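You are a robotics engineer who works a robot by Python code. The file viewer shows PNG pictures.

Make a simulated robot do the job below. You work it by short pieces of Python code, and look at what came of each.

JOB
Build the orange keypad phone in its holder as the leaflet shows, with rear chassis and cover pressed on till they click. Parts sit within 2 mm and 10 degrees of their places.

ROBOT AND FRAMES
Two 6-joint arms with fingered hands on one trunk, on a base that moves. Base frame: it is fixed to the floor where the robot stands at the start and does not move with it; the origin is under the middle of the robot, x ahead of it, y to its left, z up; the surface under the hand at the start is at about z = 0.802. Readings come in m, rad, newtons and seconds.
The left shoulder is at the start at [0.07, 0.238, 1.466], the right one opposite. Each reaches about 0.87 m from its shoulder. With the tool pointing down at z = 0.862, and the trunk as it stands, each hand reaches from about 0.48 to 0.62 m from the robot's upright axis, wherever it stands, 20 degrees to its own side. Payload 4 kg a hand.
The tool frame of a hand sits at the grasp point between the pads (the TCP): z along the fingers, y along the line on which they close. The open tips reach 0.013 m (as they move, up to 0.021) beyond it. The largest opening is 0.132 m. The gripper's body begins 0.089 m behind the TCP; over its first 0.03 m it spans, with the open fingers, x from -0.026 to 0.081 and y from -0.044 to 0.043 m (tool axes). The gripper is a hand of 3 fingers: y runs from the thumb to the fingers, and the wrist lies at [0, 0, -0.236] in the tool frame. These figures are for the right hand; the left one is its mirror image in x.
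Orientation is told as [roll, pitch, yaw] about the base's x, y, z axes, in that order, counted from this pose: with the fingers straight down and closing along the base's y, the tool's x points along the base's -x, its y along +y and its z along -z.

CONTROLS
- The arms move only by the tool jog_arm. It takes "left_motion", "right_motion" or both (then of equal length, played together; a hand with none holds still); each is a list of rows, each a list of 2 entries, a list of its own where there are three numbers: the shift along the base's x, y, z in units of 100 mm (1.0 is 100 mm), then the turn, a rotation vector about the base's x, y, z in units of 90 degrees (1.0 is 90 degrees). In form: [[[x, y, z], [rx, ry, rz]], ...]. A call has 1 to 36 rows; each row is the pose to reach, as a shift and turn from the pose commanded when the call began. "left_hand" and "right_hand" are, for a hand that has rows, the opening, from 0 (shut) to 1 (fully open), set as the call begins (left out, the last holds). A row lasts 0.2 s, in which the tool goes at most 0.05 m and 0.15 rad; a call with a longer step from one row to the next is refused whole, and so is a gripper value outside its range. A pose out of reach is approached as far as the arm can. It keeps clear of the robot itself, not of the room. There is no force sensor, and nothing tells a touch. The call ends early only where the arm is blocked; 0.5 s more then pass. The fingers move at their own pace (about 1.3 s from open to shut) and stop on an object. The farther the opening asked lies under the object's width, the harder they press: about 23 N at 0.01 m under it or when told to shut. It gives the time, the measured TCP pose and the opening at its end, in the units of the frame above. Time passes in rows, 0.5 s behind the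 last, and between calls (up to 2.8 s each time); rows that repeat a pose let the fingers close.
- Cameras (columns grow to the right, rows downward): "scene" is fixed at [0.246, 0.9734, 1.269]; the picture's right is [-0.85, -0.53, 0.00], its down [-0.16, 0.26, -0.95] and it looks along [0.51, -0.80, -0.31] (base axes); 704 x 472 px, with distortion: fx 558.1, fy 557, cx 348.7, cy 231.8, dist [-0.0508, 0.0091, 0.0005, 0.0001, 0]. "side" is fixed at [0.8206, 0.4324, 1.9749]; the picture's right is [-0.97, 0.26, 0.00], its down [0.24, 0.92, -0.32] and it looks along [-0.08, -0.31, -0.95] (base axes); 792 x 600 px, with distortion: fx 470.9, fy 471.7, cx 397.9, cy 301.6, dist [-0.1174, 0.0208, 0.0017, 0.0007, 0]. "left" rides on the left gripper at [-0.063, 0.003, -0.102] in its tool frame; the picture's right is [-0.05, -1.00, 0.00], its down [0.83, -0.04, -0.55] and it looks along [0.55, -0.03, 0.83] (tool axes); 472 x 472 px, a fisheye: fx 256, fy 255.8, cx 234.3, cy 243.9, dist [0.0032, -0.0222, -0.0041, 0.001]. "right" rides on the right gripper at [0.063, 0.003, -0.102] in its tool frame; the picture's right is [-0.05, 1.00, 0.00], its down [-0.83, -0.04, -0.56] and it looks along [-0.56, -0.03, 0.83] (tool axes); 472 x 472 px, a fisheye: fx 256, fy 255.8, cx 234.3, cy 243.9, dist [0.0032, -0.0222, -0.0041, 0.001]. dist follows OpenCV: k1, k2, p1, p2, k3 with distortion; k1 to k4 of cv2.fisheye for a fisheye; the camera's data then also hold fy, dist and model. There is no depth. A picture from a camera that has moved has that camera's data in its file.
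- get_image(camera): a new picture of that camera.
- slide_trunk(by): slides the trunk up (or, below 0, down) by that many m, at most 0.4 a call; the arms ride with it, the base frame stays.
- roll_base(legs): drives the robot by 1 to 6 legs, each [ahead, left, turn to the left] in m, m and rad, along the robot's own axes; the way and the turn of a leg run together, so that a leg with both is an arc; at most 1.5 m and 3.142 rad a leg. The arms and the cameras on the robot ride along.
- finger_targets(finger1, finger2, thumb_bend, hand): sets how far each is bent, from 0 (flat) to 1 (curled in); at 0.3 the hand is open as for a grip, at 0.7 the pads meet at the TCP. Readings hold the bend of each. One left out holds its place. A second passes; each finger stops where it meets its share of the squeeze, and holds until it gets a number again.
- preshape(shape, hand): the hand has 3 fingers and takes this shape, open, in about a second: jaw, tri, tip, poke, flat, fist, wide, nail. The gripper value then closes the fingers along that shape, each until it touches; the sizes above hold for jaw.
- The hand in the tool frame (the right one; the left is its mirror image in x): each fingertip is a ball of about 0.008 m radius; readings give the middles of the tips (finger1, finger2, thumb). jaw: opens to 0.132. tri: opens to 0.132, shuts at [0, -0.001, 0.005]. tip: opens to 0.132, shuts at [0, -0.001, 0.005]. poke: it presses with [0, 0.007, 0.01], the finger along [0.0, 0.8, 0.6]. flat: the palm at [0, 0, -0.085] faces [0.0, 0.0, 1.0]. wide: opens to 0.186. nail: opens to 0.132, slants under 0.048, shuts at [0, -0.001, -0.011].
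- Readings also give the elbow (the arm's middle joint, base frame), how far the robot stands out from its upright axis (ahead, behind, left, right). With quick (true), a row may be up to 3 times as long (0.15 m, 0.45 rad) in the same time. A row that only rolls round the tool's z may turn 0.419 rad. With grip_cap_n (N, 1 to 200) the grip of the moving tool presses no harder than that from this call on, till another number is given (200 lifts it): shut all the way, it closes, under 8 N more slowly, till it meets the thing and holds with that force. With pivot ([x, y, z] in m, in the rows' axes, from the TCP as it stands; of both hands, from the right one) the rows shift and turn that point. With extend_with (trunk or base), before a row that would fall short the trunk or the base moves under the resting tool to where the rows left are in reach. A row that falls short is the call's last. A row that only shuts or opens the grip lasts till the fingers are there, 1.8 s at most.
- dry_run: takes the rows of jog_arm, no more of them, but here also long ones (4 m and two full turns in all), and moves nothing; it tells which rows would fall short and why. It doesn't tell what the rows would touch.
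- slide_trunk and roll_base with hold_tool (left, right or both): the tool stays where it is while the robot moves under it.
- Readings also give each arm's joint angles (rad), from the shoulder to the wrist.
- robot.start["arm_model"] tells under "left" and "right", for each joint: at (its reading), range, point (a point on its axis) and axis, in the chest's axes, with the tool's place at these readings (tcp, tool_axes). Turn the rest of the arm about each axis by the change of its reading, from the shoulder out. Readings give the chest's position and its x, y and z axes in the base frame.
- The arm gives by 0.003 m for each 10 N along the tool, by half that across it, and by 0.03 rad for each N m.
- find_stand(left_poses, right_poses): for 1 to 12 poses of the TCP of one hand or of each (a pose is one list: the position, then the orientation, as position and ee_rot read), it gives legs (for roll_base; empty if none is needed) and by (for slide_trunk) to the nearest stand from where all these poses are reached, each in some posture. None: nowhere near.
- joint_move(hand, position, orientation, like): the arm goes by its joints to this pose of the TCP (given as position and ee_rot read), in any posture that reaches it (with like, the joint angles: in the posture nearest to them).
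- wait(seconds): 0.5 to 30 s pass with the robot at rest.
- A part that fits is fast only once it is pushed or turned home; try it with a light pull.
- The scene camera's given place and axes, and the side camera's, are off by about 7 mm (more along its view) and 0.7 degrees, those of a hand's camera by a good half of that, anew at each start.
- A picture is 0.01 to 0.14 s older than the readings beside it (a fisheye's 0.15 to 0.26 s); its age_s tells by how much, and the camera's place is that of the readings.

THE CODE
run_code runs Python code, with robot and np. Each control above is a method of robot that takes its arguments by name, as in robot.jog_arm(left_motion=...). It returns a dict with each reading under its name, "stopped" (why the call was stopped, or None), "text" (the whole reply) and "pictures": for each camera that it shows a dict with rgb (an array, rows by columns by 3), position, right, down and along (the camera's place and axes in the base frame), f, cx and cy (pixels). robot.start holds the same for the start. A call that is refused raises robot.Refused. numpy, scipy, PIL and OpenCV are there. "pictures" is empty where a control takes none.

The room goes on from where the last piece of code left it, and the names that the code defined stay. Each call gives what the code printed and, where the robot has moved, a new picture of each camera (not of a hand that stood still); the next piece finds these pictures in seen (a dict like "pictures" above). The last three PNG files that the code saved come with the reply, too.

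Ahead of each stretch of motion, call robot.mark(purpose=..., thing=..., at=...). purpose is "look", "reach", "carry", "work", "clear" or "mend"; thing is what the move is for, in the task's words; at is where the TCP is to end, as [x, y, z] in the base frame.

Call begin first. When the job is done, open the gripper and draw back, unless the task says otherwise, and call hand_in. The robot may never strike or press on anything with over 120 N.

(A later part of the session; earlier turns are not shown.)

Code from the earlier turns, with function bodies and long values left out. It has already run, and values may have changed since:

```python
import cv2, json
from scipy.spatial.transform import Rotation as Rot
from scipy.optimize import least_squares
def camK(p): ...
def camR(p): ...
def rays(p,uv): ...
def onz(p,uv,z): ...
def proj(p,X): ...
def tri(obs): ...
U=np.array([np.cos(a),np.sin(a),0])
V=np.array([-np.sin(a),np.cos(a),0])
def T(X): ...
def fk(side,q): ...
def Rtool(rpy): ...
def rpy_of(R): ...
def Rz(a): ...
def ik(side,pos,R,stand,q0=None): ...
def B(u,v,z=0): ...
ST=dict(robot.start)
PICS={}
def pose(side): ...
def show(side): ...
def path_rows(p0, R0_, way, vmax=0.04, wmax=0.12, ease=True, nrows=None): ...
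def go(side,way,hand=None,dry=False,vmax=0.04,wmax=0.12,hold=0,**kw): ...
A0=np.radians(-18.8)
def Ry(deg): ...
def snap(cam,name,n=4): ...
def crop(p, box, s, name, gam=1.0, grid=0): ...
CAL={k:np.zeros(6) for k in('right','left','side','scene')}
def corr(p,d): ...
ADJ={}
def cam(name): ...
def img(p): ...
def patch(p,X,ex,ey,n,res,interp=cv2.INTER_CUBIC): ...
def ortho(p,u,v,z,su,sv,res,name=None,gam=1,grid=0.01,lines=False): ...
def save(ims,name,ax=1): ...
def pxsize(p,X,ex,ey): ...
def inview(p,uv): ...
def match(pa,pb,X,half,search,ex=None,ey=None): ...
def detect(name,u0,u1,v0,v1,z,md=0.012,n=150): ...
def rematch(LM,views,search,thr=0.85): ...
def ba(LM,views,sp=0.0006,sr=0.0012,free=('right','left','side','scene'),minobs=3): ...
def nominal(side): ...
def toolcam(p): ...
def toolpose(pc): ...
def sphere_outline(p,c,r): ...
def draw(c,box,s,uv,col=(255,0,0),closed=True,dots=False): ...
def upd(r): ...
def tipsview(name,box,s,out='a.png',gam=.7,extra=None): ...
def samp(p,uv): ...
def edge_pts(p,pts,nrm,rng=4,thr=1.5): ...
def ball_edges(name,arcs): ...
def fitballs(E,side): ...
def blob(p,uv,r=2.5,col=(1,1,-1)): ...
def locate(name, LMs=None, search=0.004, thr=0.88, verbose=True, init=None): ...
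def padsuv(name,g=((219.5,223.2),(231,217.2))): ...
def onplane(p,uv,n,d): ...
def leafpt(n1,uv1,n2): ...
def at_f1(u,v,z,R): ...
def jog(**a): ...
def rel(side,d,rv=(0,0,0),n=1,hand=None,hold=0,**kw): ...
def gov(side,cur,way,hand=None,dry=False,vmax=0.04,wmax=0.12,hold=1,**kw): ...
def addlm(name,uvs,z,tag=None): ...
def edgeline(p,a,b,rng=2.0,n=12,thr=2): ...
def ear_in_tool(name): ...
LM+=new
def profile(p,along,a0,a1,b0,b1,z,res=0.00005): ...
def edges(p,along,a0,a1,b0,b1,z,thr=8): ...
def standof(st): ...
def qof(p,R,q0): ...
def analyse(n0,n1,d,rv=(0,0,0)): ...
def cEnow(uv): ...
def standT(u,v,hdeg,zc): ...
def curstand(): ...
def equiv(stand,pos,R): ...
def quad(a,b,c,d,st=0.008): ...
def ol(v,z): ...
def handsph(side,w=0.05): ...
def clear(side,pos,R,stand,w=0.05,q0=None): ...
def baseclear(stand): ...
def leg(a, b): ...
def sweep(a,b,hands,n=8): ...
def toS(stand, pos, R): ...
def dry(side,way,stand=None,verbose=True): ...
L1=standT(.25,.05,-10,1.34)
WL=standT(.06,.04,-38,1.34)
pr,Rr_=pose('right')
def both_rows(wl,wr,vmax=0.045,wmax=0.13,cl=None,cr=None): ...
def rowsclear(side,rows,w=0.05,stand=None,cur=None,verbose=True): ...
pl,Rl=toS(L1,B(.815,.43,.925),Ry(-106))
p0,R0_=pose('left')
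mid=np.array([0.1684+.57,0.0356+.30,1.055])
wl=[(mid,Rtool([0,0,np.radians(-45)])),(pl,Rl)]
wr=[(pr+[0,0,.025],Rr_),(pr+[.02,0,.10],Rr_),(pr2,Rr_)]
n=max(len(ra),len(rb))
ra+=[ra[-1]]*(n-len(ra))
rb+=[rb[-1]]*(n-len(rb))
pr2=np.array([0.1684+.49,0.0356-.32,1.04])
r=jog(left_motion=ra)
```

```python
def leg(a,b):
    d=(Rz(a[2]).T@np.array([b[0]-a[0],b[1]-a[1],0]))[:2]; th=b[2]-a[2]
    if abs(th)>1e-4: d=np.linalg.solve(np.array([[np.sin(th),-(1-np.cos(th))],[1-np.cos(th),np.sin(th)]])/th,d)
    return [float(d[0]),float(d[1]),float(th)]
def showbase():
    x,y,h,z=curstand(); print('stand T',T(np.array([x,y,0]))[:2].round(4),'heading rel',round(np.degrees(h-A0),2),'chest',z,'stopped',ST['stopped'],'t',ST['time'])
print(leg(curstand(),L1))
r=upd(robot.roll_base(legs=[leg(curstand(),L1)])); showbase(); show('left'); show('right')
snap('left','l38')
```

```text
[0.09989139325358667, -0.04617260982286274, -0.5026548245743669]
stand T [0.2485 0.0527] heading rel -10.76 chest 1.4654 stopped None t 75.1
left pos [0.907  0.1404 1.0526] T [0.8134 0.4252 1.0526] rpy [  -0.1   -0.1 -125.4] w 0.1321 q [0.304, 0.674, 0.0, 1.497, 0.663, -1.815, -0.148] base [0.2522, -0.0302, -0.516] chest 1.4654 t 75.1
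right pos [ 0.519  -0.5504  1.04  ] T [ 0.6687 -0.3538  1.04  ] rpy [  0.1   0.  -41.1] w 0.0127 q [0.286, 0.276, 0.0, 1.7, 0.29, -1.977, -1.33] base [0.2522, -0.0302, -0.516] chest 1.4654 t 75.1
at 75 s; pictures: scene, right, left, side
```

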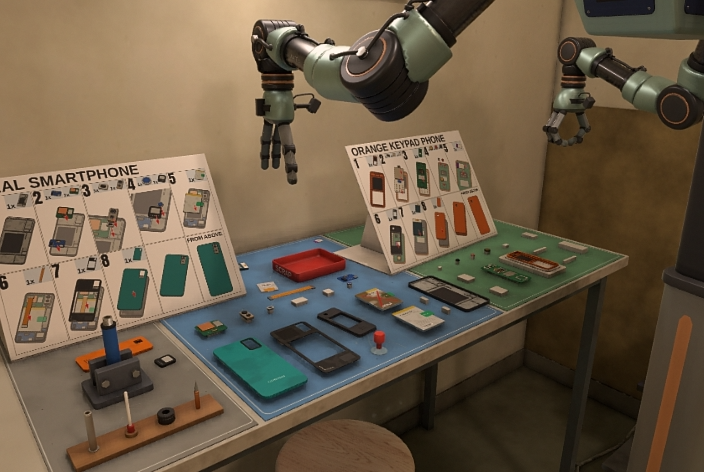

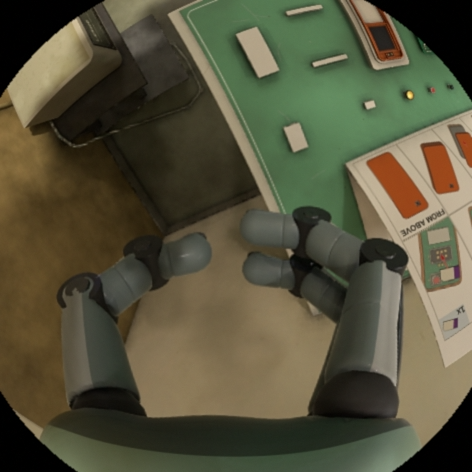

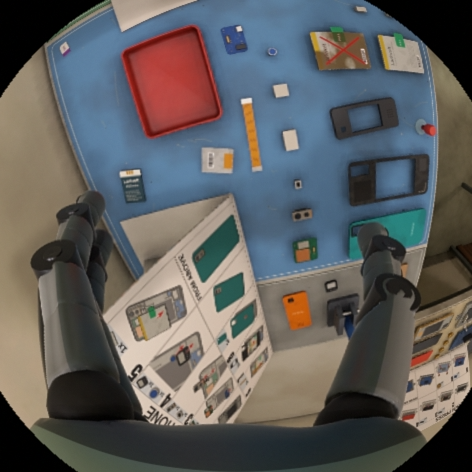

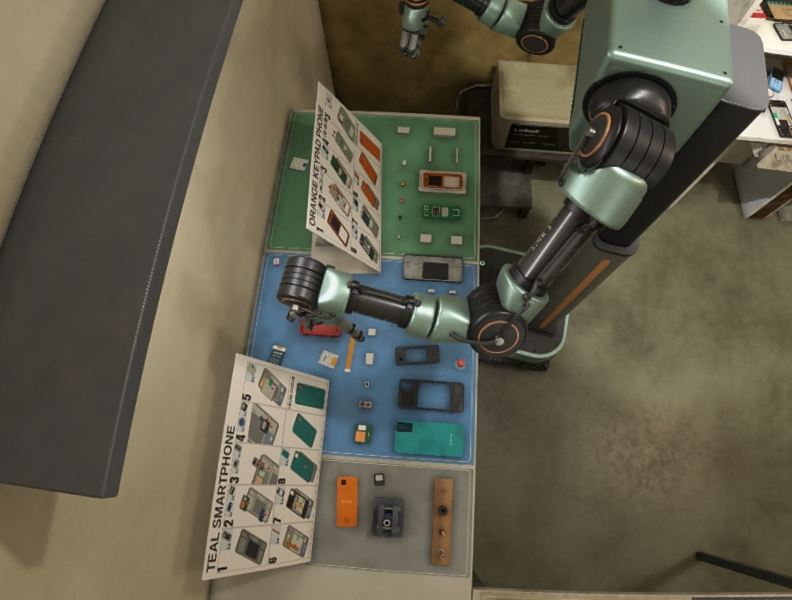

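```python
snap('side','s38'); snap('scene','c38'); snap('right','r38')
locate('l38',search=0.008); locate('r38',search=0.008)
r=upd(robot.slide_trunk(by=-0.125)); show('left')
r=upd(robot.preshape(shape='nail',hand='left')); show('left'); print(ST['left_fingertips'],ST['left_bend'])
snap('left','l39')
locate('l39',search=0.008)
ortho(cam('l39'),.86,.42,.803,.30,.24,.0003,'a.png',gam=.8,grid=.02)
```

```text
l38 n 49 med 0.15 adj [-0.0015 -0.0022  0.0016  0.0005  0.0011 -0.0015] tool T [0.8129 0.4234 1.0498] rpy [  -0.09   -0.03 -125.48]
r38 n 19 med 0.21 adj [-0.0002  0.0022  0.0008  0.0023  0.0023  0.0019] tool T [ 0.67   -0.3557  1.041 ] rpy [ -0.19  -0.21 -40.99]
left pos [0.9071 0.1408 0.9267] T [0.8133 0.4256 0.9267] rpy [  -0.1   -0.1 -125.4] w 0.1321 q [0.305, 0.674, 0.0, 1.499, 0.661, -1.819, -0.148] base [0.2522, -0.0301, -0.516] chest 1.3408 t 77.1
left pos [0.9058 0.1402 0.9273] T [0.8123 0.4246 0.9273] rpy [  -0.1   -0.1 -125.4] w 0.1321 q [0.305, 0.672, 0.0, 1.497, 0.66, -1.817, -0.148] base [0.2522, -0.0301, -0.516] chest 1.3408 t 78.0
[[-0.0111, 0.0731, 0.0049], [0.0121, 0.0737, 0.0044], [-0.0006, -0.0746, 0.0042]] [0.3, 0.3, 0.3]
l39 n 23 med 0.24 adj [-0.0008 -0.0025  0.0026 -0.0031  0.001   0.0002] tool T [0.8123 0.4244 0.9242] rpy [  -0.07   -0.16 -125.42]
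at 78 s; pictures: scene, right, left, side, a.png
```

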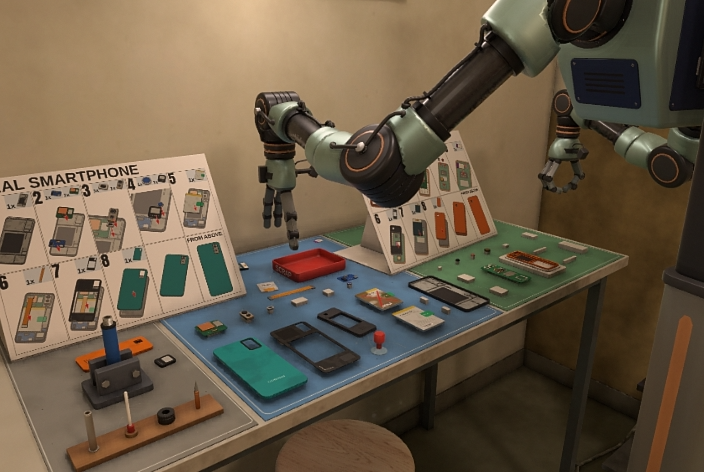

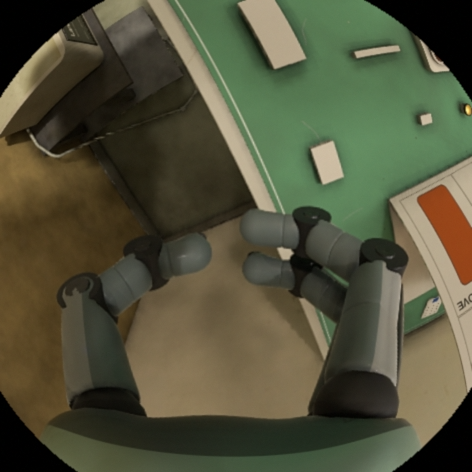

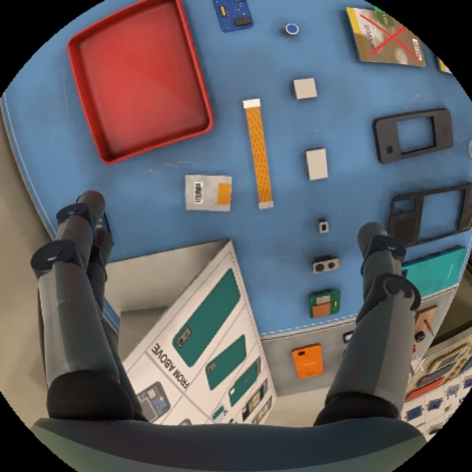

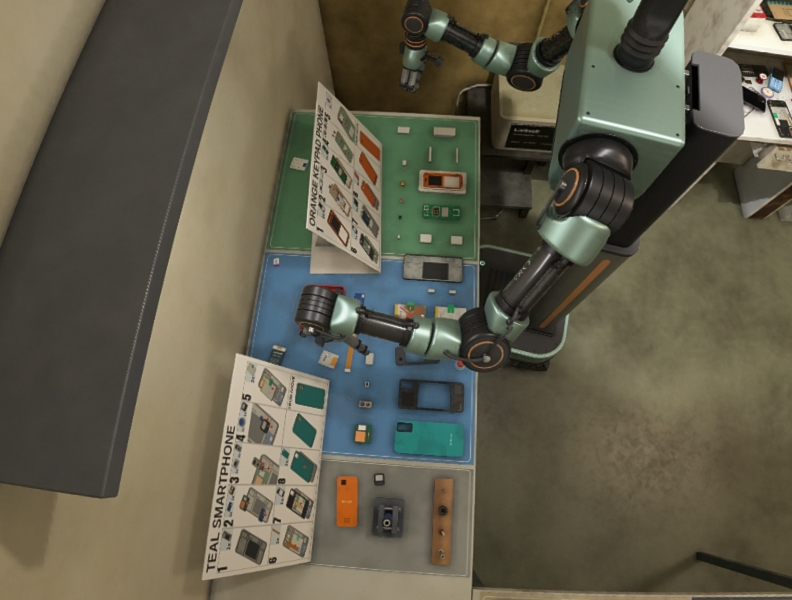

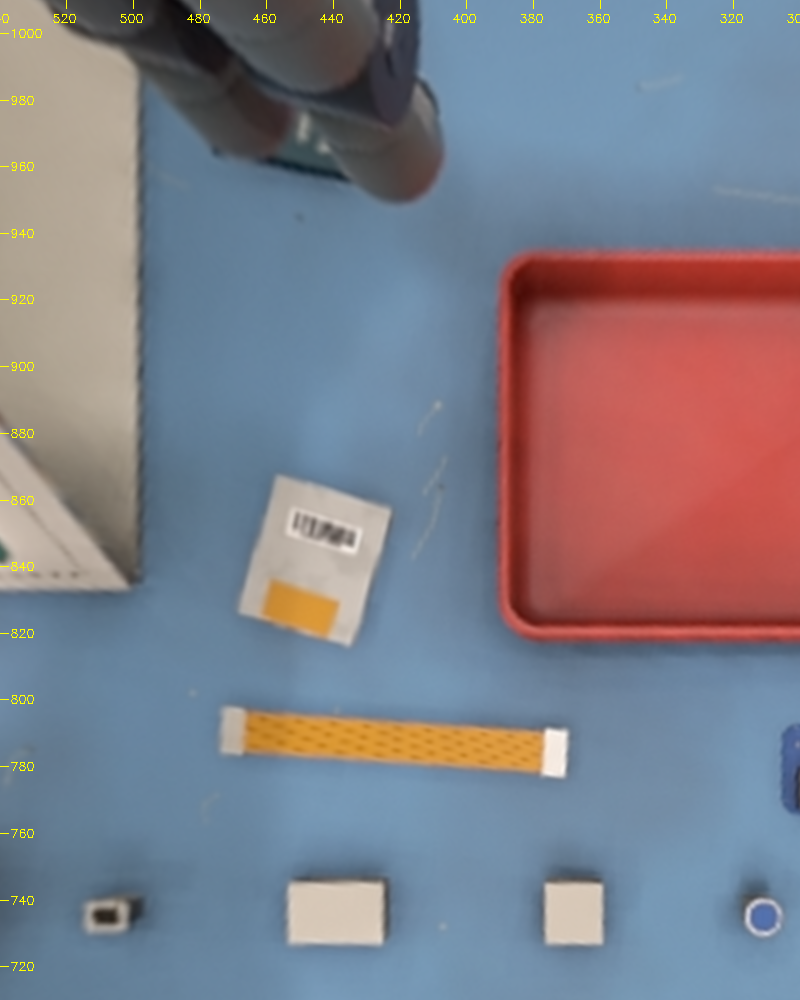

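```python
new=detect('l39',.70,.96,.33,.53,.802,0.008,80)
print(len(new))
vs=['l36','l38','l39','s36','c36','l3','s3b','c3b']
rematch(new,[v for v in vs if v in PICS],0.004)
for l in new:
    obs=[(cam(n),uv) for n,uv in l['obs'].items()]
    if len(obs)>=3:
        X,e=tri(obs); print((T(X)*1000).round(1),list(l['obs']),np.abs(e).max())
crop(PICS['c38'],(230,265,350,315),10,'b.png',gam=.8)
```

```text
41
[789.2 372.4 804.9] ['l39', 'l36', 'l38', 's36', 'l3', 's3b'] 1.7
[779.1 373.1 804.6] ['l39', 'l36', 'l38', 's36', 'l3', 's3b'] 2.0
[744.  374.6 807.8] ['l39', 'l38', 's36', 'l3', 's3b'] 0.2
[744.  426.1 808.4] ['l39', 'l38', 's36', 'l3', 's3b'] 0.2
[743.4 361.5 808.1] ['l39', 'l38', 's36', 'l3', 's3b'] 0.1
[849.4 436.  802.4] ['l39', 'l36', 'l38', 's36', 'c36', 'l3', 's3b', 'c3b'] 2.0
[729.4 425.9 808.1] ['l39', 'l38', 's36', 'l3', 's3b'] 0.3
[730.  361.3 807.4] ['l39', 'l38', 's36', 'l3', 's3b'] 0.2
[743.9 450.3 807.4] ['l39', 'l38', 's36', 'l3', 's3b'] 0.1
[729.9 373.8 806.7] ['l39', 'l38', 's36', 'l3', 's3b'] 0.2
[730.1 449.7 807. ] ['l39', 'l38', 's36', 'l3', 's3b'] 0.1
[857.3 425.1 802.3] ['l39', 'l36', 'l38', 's36', 'c36', 'l3', 's3b', 'c3b'] 1.9
[854.  450.6 802.1] ['l39', 's36', 'c36', 's3b', 'c3b'] 0.3
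[818.6 436.5 802.6] ['l39', 'l36', 'l38', 's36', 'c36', 'l3', 's3b', 'c3b'] 2.1
[795.5 471.3 803.5] ['l39', 'l36', 'l38', 's36', 'l3', 's3b'] 1.7
[828.3 466.7 802. ] ['l39', 'l36', 'l38', 's36', 'c36', 'l3', 's3b', 'c3b'] 2.1
[865.8 455.8 802. ] ['l39', 'l38', 's36', 'c36', 's3b', 'c3b'] 0.3
[786.8 471.3 803.5] ['l39', 'l36', 'l38', 's36', 'l3', 's3b'] 2.0
[829.3 440.7 802.1] ['l39', 'l36', 'l38', 's36', 'c36', 'l3', 's3b', 'c3b'] 2.2
[834.8 457.4 802.2] ['l39', 'l36', 'l38', 's36', 'c36', 'l3', 's3b', 'c3b'] 1.9
[841.3 432.  802.2] ['l39', 'l38', 's36', 'c36', 'l3', 's3b', 'c3b'] 0.2
[820.6 449.3 802.4] ['l39', 'l36', 's36', 'c36', 'l3', 's3b', 'c3b'] 2.1
[790.3 462.6 804.7] ['l39', 'l36', 'l38', 's36', 'l3', 's3b'] 1.8
[889.6 408.2 801.9] ['l39', 'l38', 's36', 's3b'] 0.7
[784.2 381.5 803.6] ['l39', 'l36', 'l38', 's36', 'l3', 's3b'] 1.8
at 78 s; pictures: b.png
```

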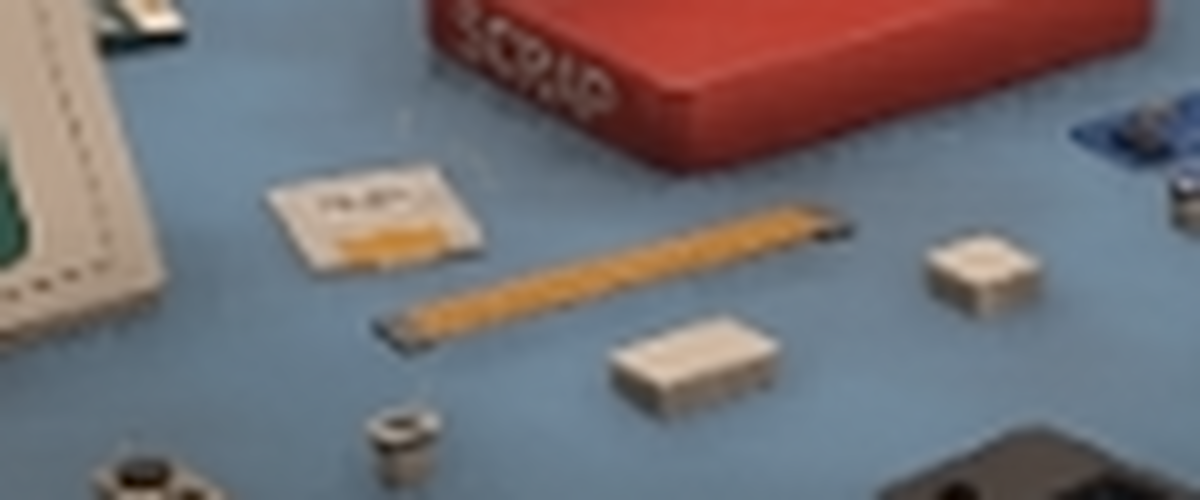

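```python
for l in new:
    l['obs'].pop('l36',None); l['obs'].pop('s36',None); l['obs'].pop('c36',None)
    if len(l['obs'])>=3:
        X,e=tri([(cam(n),uv) for n,uv in l['obs'].items()])
        if np.abs(e).max()<0.8:
            l['X']=X; l['ok']=True; t=T(X); l['tag']='display' if (.812<t[0]<.872 and .418<t[1]<.472) else None; LM.append(l)
def rectfit(p,u,v,ang,L,W,z,rng=0.002,sides='fbLR',frac=.8,verbose=True,fix=None,thr=1.5,pol=None):
    # rectangle on the plane z; sides f(+long) b(-long) L(+cross) R(-cross); returns u,v,ang,L,W
    x=np.array([u,v,np.radians(ang),L,W],float)
    for it in range(3):
        a=np.array([np.cos(x[2]),np.sin(x[2])]); b=np.array([-a[1],a[0]]); P=[]
        for s in sides:
            n,t,h,hl={'f':(a,b,x[3]/2,x[4]/2),'b':(-a,b,x[3]/2,x[4]/2),'L':(b,a,x[4]/2,x[3]/2),'R':(-b,a,x[4]/2,x[3]/2)}[s]
            c=x[:2]+n*h+t*np.linspace(-hl*frac,hl*frac,25)[:,None]; r=np.linspace(-1,1,41)*(rng if it==0 else rng*.6)
            G=c[:,None,:]+r[None,:,None]*n; X=G[...,:1]*U+G[...,1:]*V+[0,0,z]; uv=proj(p,X.reshape(-1,3)).reshape(25,41,2)
            I=samp(p,uv); g=np.linalg.norm(cv2.GaussianBlur(np.gradient(I,axis=1).astype(np.float32),(5,3),0),axis=2); k=g.argmax(1); ok=(k>1)&(k<39)&(g.max(1)/(r[1]-r[0])/1000>thr)
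            P+=[(s,c[i]+r[k[i]]*n) for i in range(25) if ok[i]]
        S=np.array([q[0] for q in P]); Q=np.array([q[1] for q in P])
        def f(y):
            a=np.array([np.cos(y[2]),np.sin(y[2])]); b=np.array([-a[1],a[0]]); d=Q-y[:2]
            e=np.where(S=='f',d@a-y[3]/2,np.where(S=='b',-d@a-y[3]/2,np.where(S=='L',d@b-y[4]/2,-d@b-y[4]/2)))
            return np.r_[e/0.0001,(y[3:]-[L,W])/(0.00001 if fix else 0.003)]
        s_=least_squares(f,x,loss='cauchy',x_scale=[1e-3,1e-3,.02,1e-3,1e-3]); x=s_.x
    if verbose: print('rect u %.2f v %.2f ang %.2f L %.2f W %.2f'%(x[0]*1e3,x[1]*1e3,np.degrees(x[2]),x[3]*1e3,x[4]*1e3),{s:int(((S==s)&(np.abs(s_.fun[:-2])<2)).sum()) for s in sides})
    return x[0],x[1],np.degrees(x[2]),x[3],x[4]
locate('l39',search=0.003); locate('l38',search=0.003)
for n in('l38','l39'): D=rectfit(cam(n),.841,.445,-16,.042,.036,.8021)
ortho(cam('r32'),.593,-.093,.8148,.07,.06,.00007,'a.png',gam=.7,grid=.005)
ortho(cam('r36'),.56,-.093,.8148,.10,.06,.0001,'b.png',gam=.7,grid=.005)
```

```text
l39 n 46 med 0.19 adj [-0.0008 -0.0025  0.0025 -0.0033  0.0012  0.    ] tool T [0.8123 0.4243 0.9243] rpy [  -0.06   -0.17 -125.43]
l38 n 73 med 0.13 adj [-0.0016 -0.0021  0.0016  0.0004  0.0009 -0.0015] tool T [0.8129 0.4234 1.0497] rpy [  -0.1    -0.04 -125.48]
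rect u 842.18 v 445.84 ang -15.16 L 43.56 W 36.45 {'f': 19, 'b': 25, 'L': 14, 'R': 12}
rect u 842.06 v 445.85 ang -17.17 L 43.15 W 36.06 {'f': 12, 'b': 18, 'L': 13, 'R': 12}
at 78 s; pictures: a.png, b.png
```

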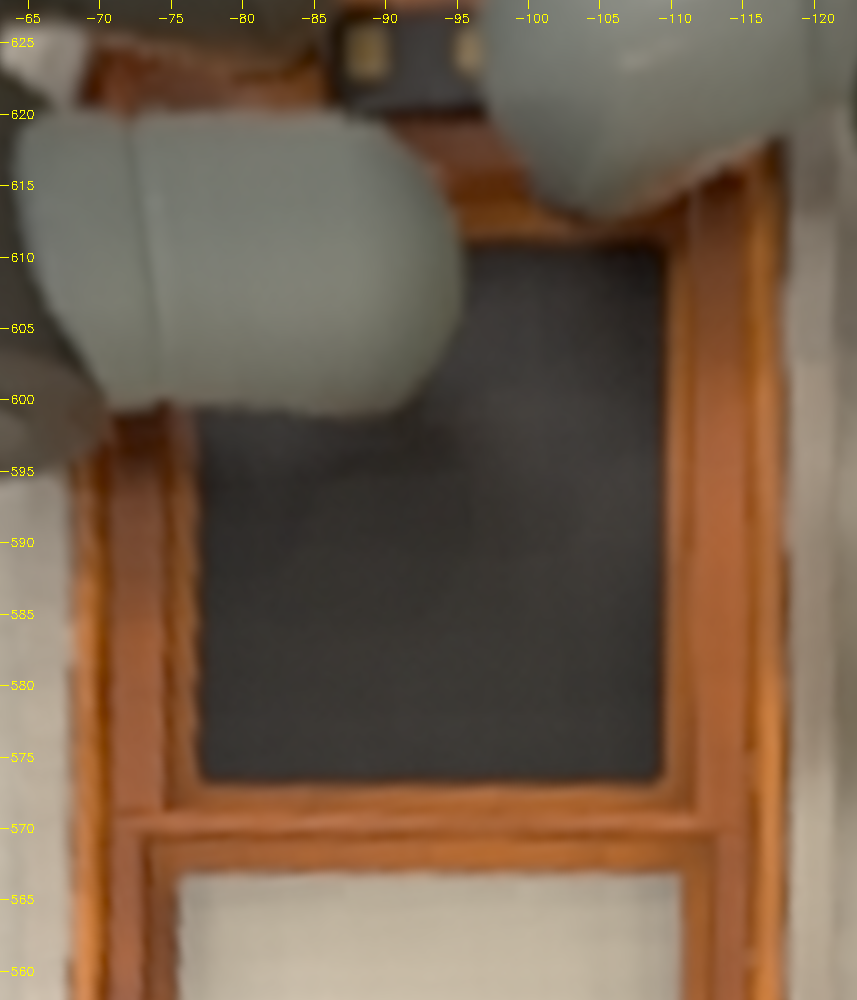

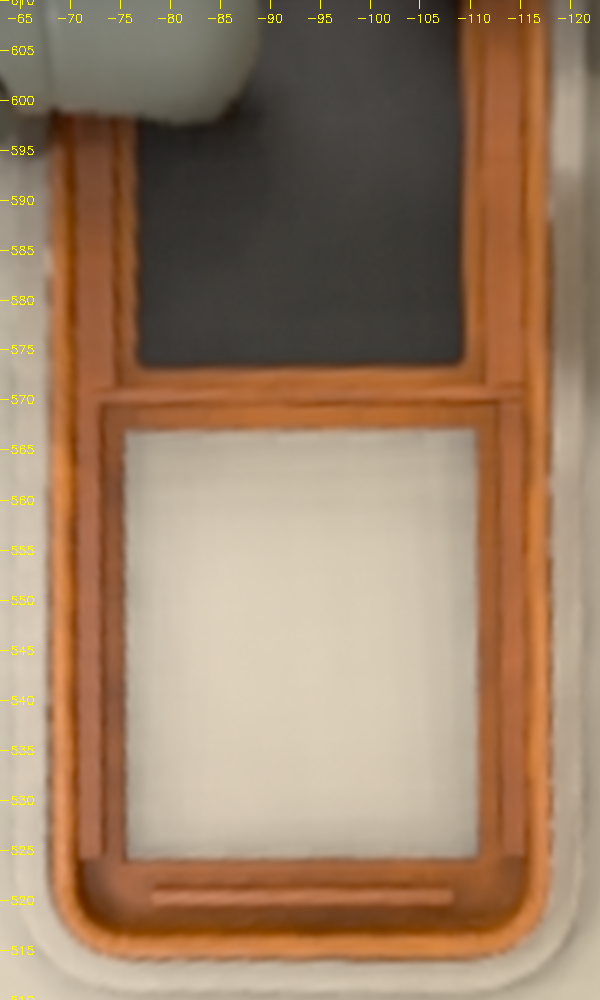

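```python
cur=toolpose(cam('l39'))
tgt=B(.8421,.4458,.835)
rows=path_rows(cur[0],cur[1],[(B(.835,.44,.875),Ry(-106.2)),(tgt,Ry(-106.2))],.022,.12); rowsclear('left',rows,.10,cur=cur)
gov('left',cur,[(B(.835,.44,.875),Ry(-106.2)),(tgt,Ry(-106.2))],hand=0.34,vmax=.02,hold=3)
print(ST['left_fingertips'],ST['left_bend'])
snap('left','l40'); locate('l40',init='l39',search=0.004)
D=rectfit(cam('l40'),.842,.4458,-16,.043,.036,.8021)
tipsview('l40',(100,110,380,330),4)
```

```text
left 6 rows; min clear (np.float64(0.025), 'tray', 3) row 5 ikerr 0.0 q6 min -1.78 q2 min 0.54 elbow min 1.06 q7 -0.35 -0.19
left pos [0.9419 0.1516 0.8388] T [0.8428 0.4471 0.8388] rpy [  -0.2    0.2 -124.8] w 0.0426 q [0.415, 0.553, 0.0, 1.089, 0.499, -1.564, -0.34] base [0.2522, -0.0301, -0.516] chest 1.3408 t 80.5
[[-0.0123, 0.0305, -0.0099], [0.0113, 0.03, -0.0113], [0.0, -0.0322, -0.0109]] [0.61, 0.61, 0.42]
l40 n 25 med 0.44 adj [-0.002  -0.003   0.0026 -0.0027  0.0016  0.0006] tool T [0.8428 0.4471 0.8353] rpy [   0.07    0.15 -125.01]
rect u 842.15 v 445.75 ang -16.79 L 43.35 W 36.15 {'f': 25, 'b': 24, 'L': 19, 'R': 25}
at 80 s; pictures: scene, left, side, a.png
```

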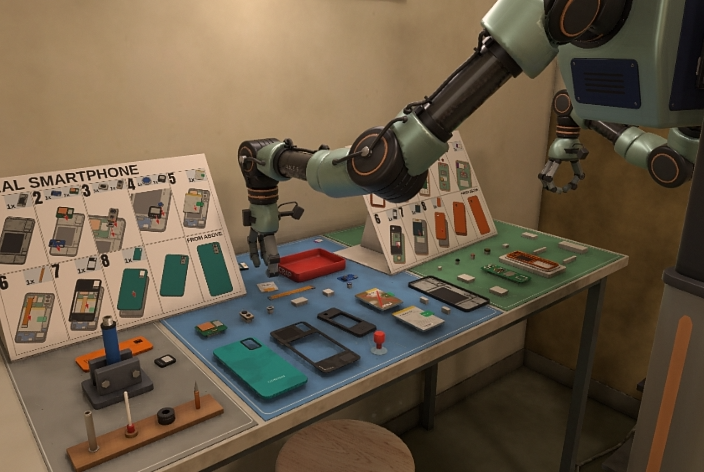

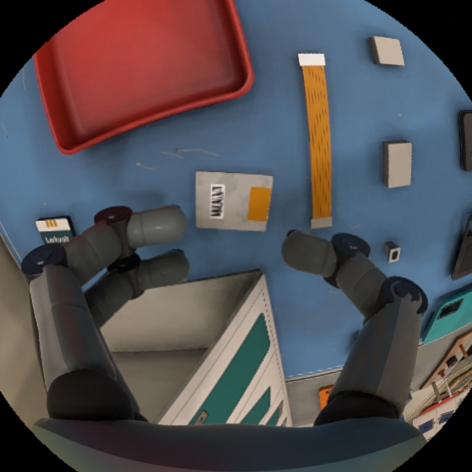

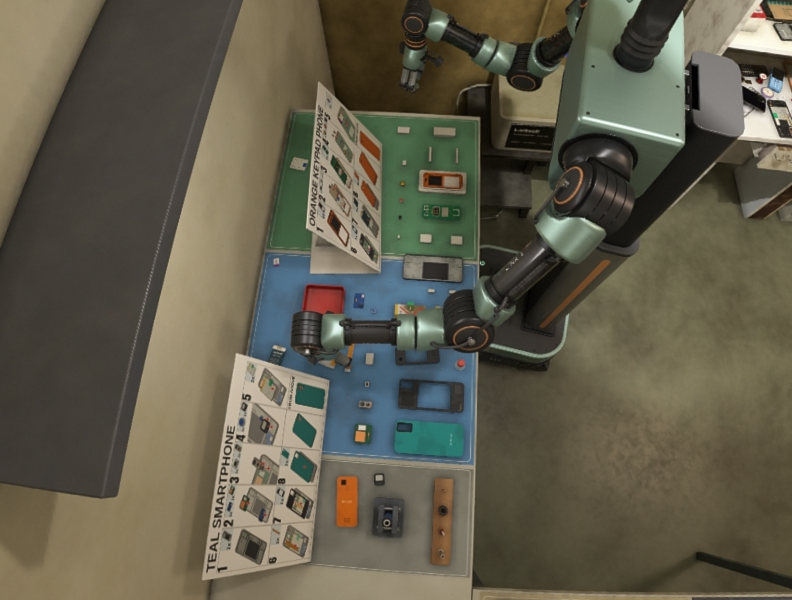

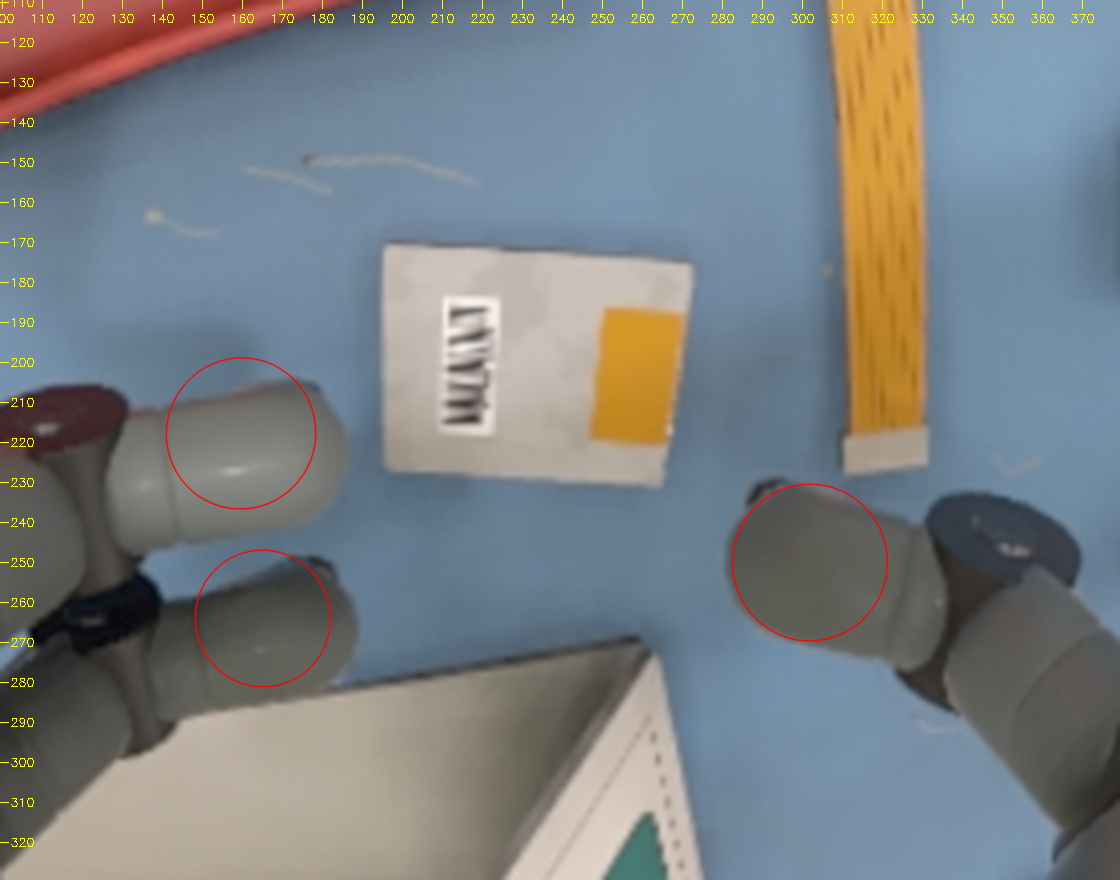

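```python
r=robot.dry_run(left_motion=[[[0,0,0],[0,0,0]]]); print(r.keys()); print(r['text'])
snap('left','l41'); locate('l41',init='l40',search=0.003)
D=rectfit(cam('l41'),.842,.4458,-16,.043,.036,.8021)
tipsview('l41',(100,110,380,330),4)
print(np.abs(PICS['l41']['fl']-PICS['l40']['fl']).mean())
```

```text
dict_keys(['stopped', 'text', 'every row is in reach', 'left fingertips at the last pose, as now bent (base frame)', 'pictures'])
every row is in reach
left fingertips at the last pose, as now bent (base frame): [[0.959, 0.124, 0.848], [0.973, 0.144, 0.848], [0.915, 0.17, 0.848]]
l41 n 25 med 0.44 adj [-0.002  -0.003   0.0026 -0.0027  0.0016  0.0006] tool T [0.8428 0.4471 0.8353] rpy [   0.07    0.15 -125.01]
rect u 842.17 v 445.74 ang -16.78 L 43.33 W 36.12 {'f': 25, 'b': 24, 'L': 19, 'R': 25}
0.45004764
at 80 s; pictures: scene, side, a.png
```

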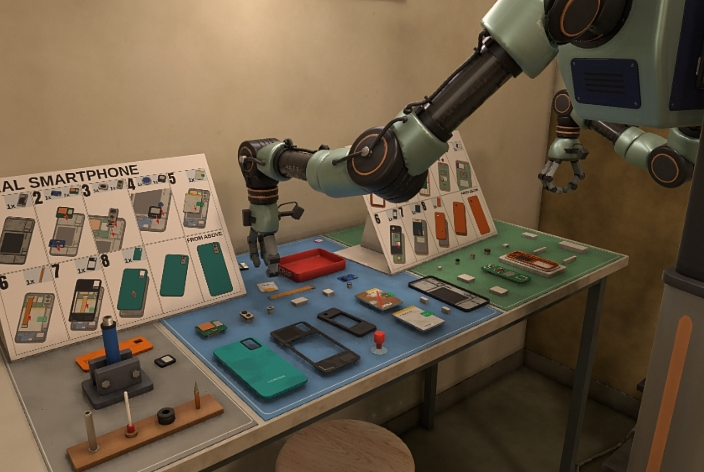

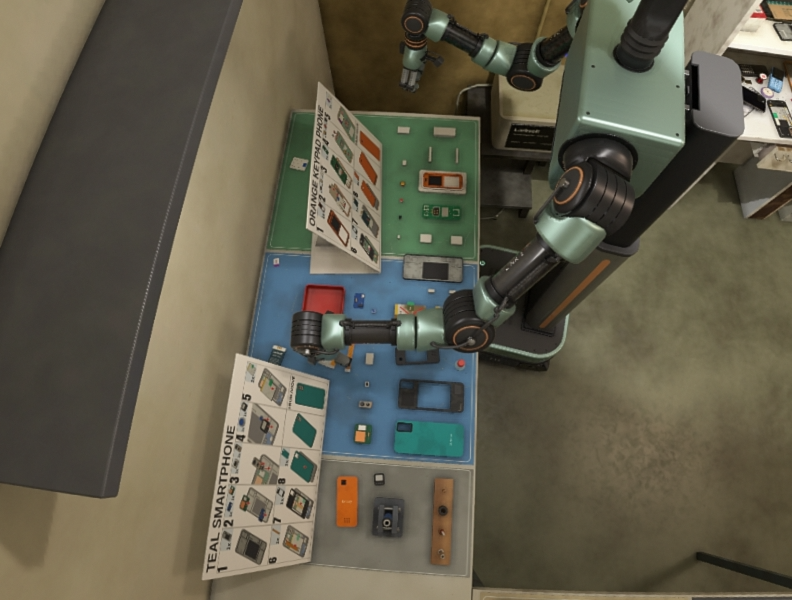

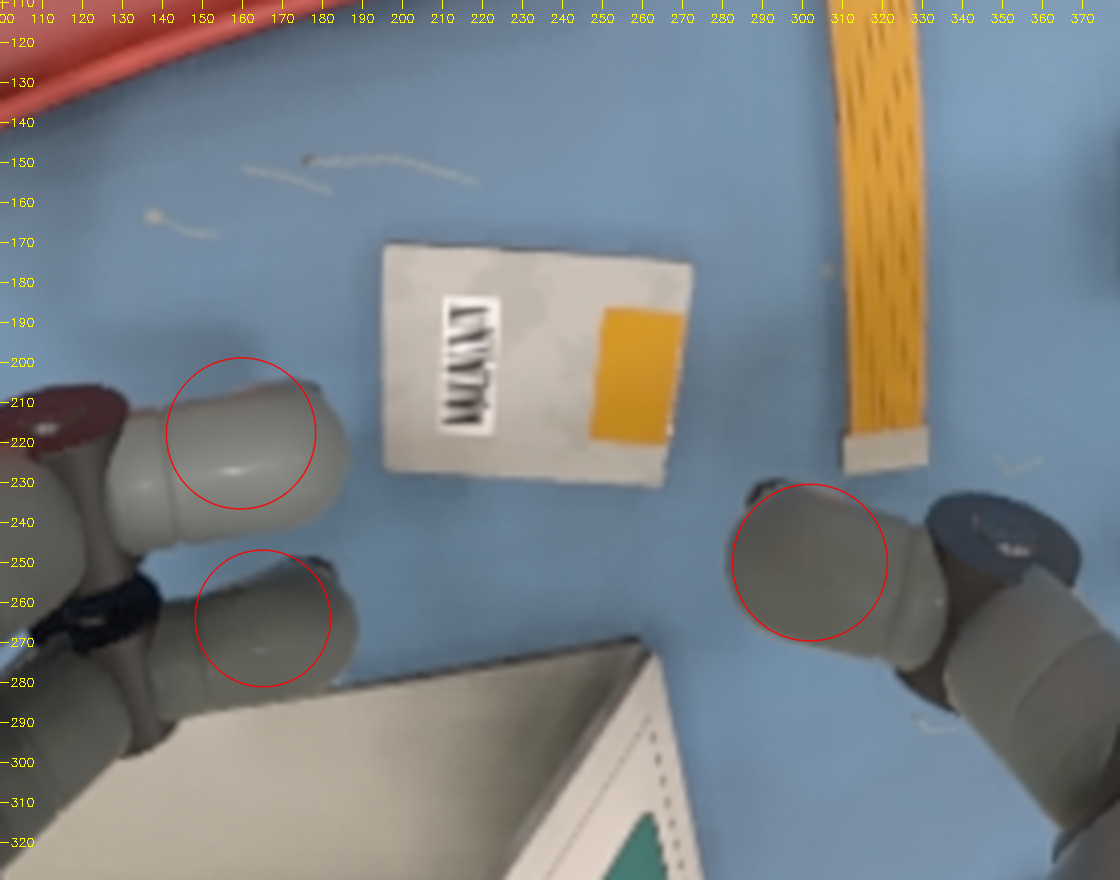

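```python
cur=toolpose(cam('l41'))
gov('left',cur,[(B(.84216,.44574,.8075),Ry(-106.8))],vmax=.012,hold=2)
print(ST['left_fingertips'],ST['left_bend'])
snap('left','l42'); locate('l42',init='l41',search=0.004)
D=rectfit(cam('l42'),.842,.4458,-16.8,.0433,.0361,.8021)
tipsview('l42',(100,110,380,330),4)
```

```text
left pos [0.9413 0.1517 0.8084] T [0.8422 0.447  0.8084] rpy [  -0.3    0.1 -125.4] w 0.0436 q [0.433, 0.518, 0.0, 0.983, 0.466, -1.484, -0.382] base [0.2522, -0.0301, -0.516] chest 1.3408 t 81.8
[[-0.0123, 0.0305, -0.0099], [0.0113, 0.03, -0.0113], [0.0004, -0.0323, -0.0117]] [0.6, 0.6, 0.42]
l42 n 18 med 0.69 adj [-0.0022 -0.0033  0.0042 -0.0016 -0.0016 -0.0026] tool T [0.843  0.4453 0.8059] rpy [  -0.37    0.06 -125.38]
rect u 842.14 v 445.87 ang -16.93 L 43.14 W 36.11 {'f': 25, 'b': 25, 'L': 20, 'R': 22}
at 82 s; pictures: scene, left, side, a.png
```

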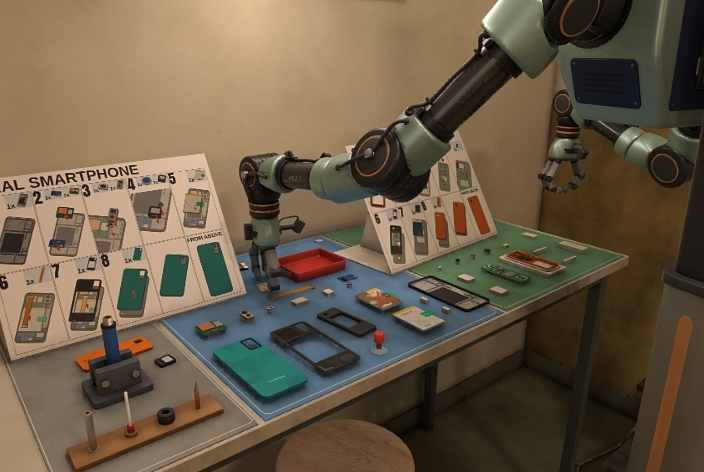

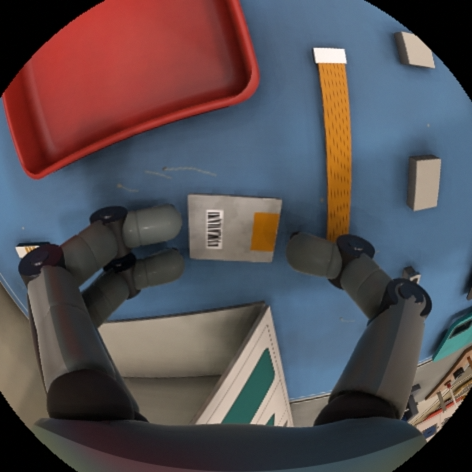

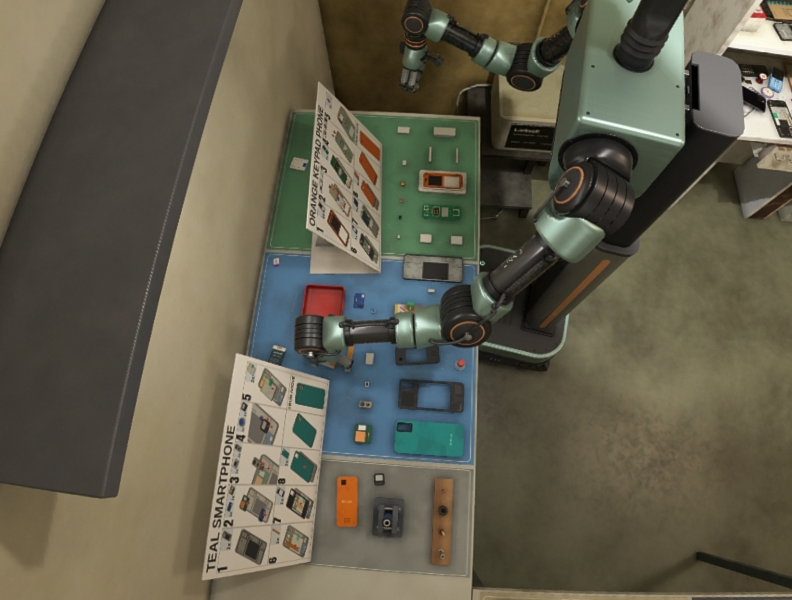

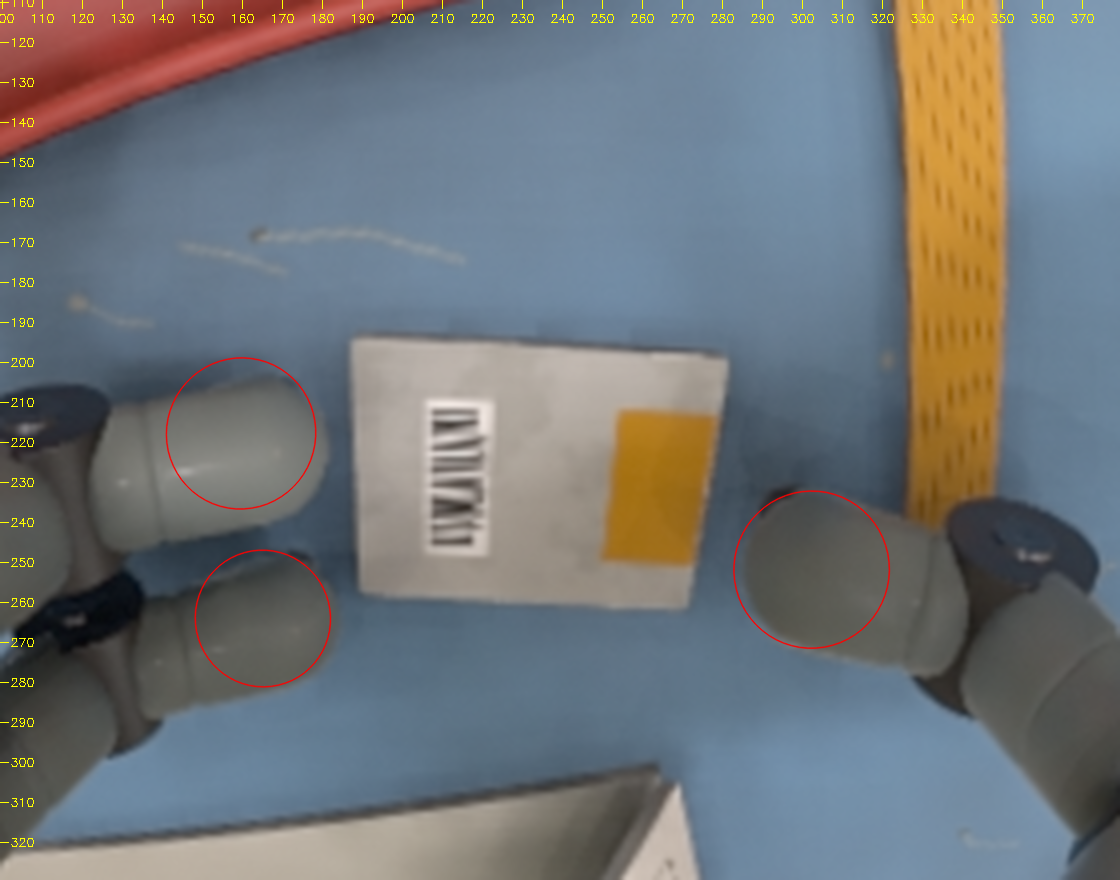

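```python
def ballpos(name,i,uv0,arc,r=None,rng=3.0):
    # centre of a fingertip ball in the tool frame, from its outline
    p=PICS[name]; q=toolcam(p); t_=np.array(p['st'][p['cam']+'_fingertips'][i]); r=r or (0.0088 if i==2 else 0.0079)
    o=sphere_outline(q,t_,r); c=proj(q,t_); rp=np.linalg.norm(o-c,axis=1).mean(); c=np.array(uv0,float) if uv0 is not None else c
    a=np.radians(np.arange(arc[0],arc[1],4.)); n=np.c_[np.cos(a),np.sin(a)]; e=edge_pts(p,c+n*rp,n,rng); d=rays(q,e)
    def f(x):
        cc=x-q['position']; D=np.linalg.norm(cc); return np.r_[(np.arccos(d@cc/D)-np.arcsin(r/D))*256/0.3,(x[0]-(0 if i==2 else np.sign(t_[0])*0.012))/0.0006]
    s=least_squares(f,t_,loss='soft_l1',x_scale=1e-3); return s.x,e
ex=[]
for i,uv0,arc in [(0,(162.5,222),(-50,110)),(1,(166,266),(-35,110)),(2,(304.5,252.5),(80,205))]:
    x,e=ballpos('l42',i,uv0,arc); print(i,(x*1e3).round(2),PICS['l42']['st']['left_fingertips'][i]); ex.append(e)
c=crop(PICS['l42'],(130,190,340,295),6,None,gam=.6,grid=10)
for e in ex:
    for uv in e: cv2.circle(c,tuple(int(t) for t in ((uv-[130,190]+.5)*6)),1,(255,0,0),-1)
save([c],'a.png')
for n in ('r23','r24','r25'):
    print(n,PICS[n]['st']['right_fingertips'],T(toolpose(cam(n))[0]),PICS[n]['st']['right_position'][2])
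```

```text
0 [-12.18  28.53 -13.  ] [-0.0123, 0.0305, -0.0099]
1 [  7.56  27.97 -16.05] [0.0113, 0.03, -0.0113]
2 [ -0.3  -33.17 -12.75] [0.0004, -0.0323, -0.0117]
r23 [[0.012, 0.0032, -0.0112], [-0.0117, 0.0042, -0.0108], [-0.0006, -0.006, -0.0128]] [0.6522 0.0807 0.7979] 0.7998
r24 [[0.012, 0.0032, -0.0112], [-0.0123, 0.004, -0.0124], [-0.0006, -0.006, -0.0128]] [0.6514 0.08   0.8087] 0.8112
r25 [[0.0118, 0.0203, -0.0095], [-0.0118, 0.0202, -0.0112], [0.0004, -0.022, -0.0123]] [0.6512 0.0799 0.8093] 0.8113
at 82 s; pictures: a.png
```

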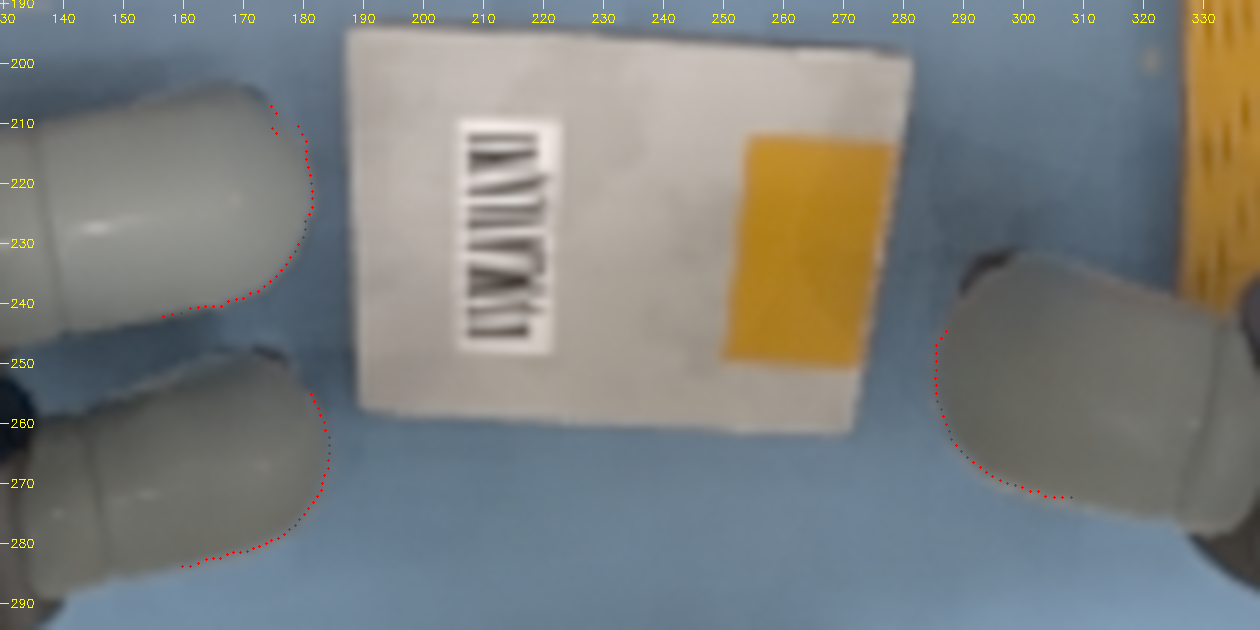

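```python
q0=toolcam(PICS['l42']); dtool=np.array([0,0.0011,0.0012]); dC=camR(q0)@dtool
old=CAL['left'].copy(); CAL['left']=old+np.r_[dC,0,0,0]; q1=toolcam(PICS['l42']); print('moved',q1['position']-q0['position'])
for n in ADJ:
    if PICS[n]['cam']=='left': ADJ[n]=ADJ[n]-np.r_[dC,0,0,0]
cur=toolpose(cam('l42')); print(T(cur[0]),np.degrees(rpy_of(cur[1])))
for i,uv0,arc in [(0,(162.5,222),(-30,110)),(2,(304.5,252.5),(80,205))]: print((ballpos('l42',i,uv0,arc)[0]*1e3).round(2))
print('display in tool',((B(.84214,.44587,.8011)-cur[0])@cur[1]*1e3).round(2))
```

```text
moved [0.     0.0011 0.0012]
[0.8419 0.4456 0.8071] [  -0.3659    0.0605 -125.3819]
[-13.58  29.12 -14.  ]
[ -0.29 -32.07 -11.54]
display in tool [0.34 0.18 5.98]
at 82 s; pictures: none, as the robot has not moved
```

```python
gov('left',cur,[(B(.84214,.44587,.7964),Ry(-106.8))],vmax=.005,hold=2)
print(ST['left_fingertips'],ST['left_bend'])
snap('left','l43'); locate('l43',init='l42',search=0.003)
D=rectfit(cam('l43'),.842,.4458,-16.8,.0433,.0361,.8021)
cur=toolpose(cam('l43')); print('display in tool',((B(D[0],D[1],.8011)-cur[0])@cur[1]*1e3).round(2))
save([crop(PICS[n],(110,190,380,295),4,None,gam=.6,grid=10) for n in('l42','l43')],'a.png',0)
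```

```text
left pos [0.9401 0.1497 0.7993] T [0.8417 0.4447 0.7993] rpy [   0.3   -0.1 -125.7] w 0.0436 q [0.436, 0.511, 0.0, 0.953, 0.466, -1.45, -0.4] base [0.2522, -0.0301, -0.516] chest 1.3408 t 83.1
[[-0.0123, 0.0305, -0.0099], [0.0113, 0.03, -0.0113], [0.0004, -0.0323, -0.0117]] [0.6, 0.6, 0.42]
l43 n 17 med 0.76 adj [-0.0007 -0.0014  0.003  -0.0026 -0.0035 -0.0004] tool T [0.8417 0.4449 0.7976] rpy [   0.09   -0.2  -125.77]
rect u 842.14 v 445.82 ang -16.86 L 43.21 W 36.11 {'f': 25, 'b': 25, 'L': 20, 'R': 25}
display in tool [ 1.05  0.17 -3.48]
at 83 s; pictures: scene, left, side, a.png
```

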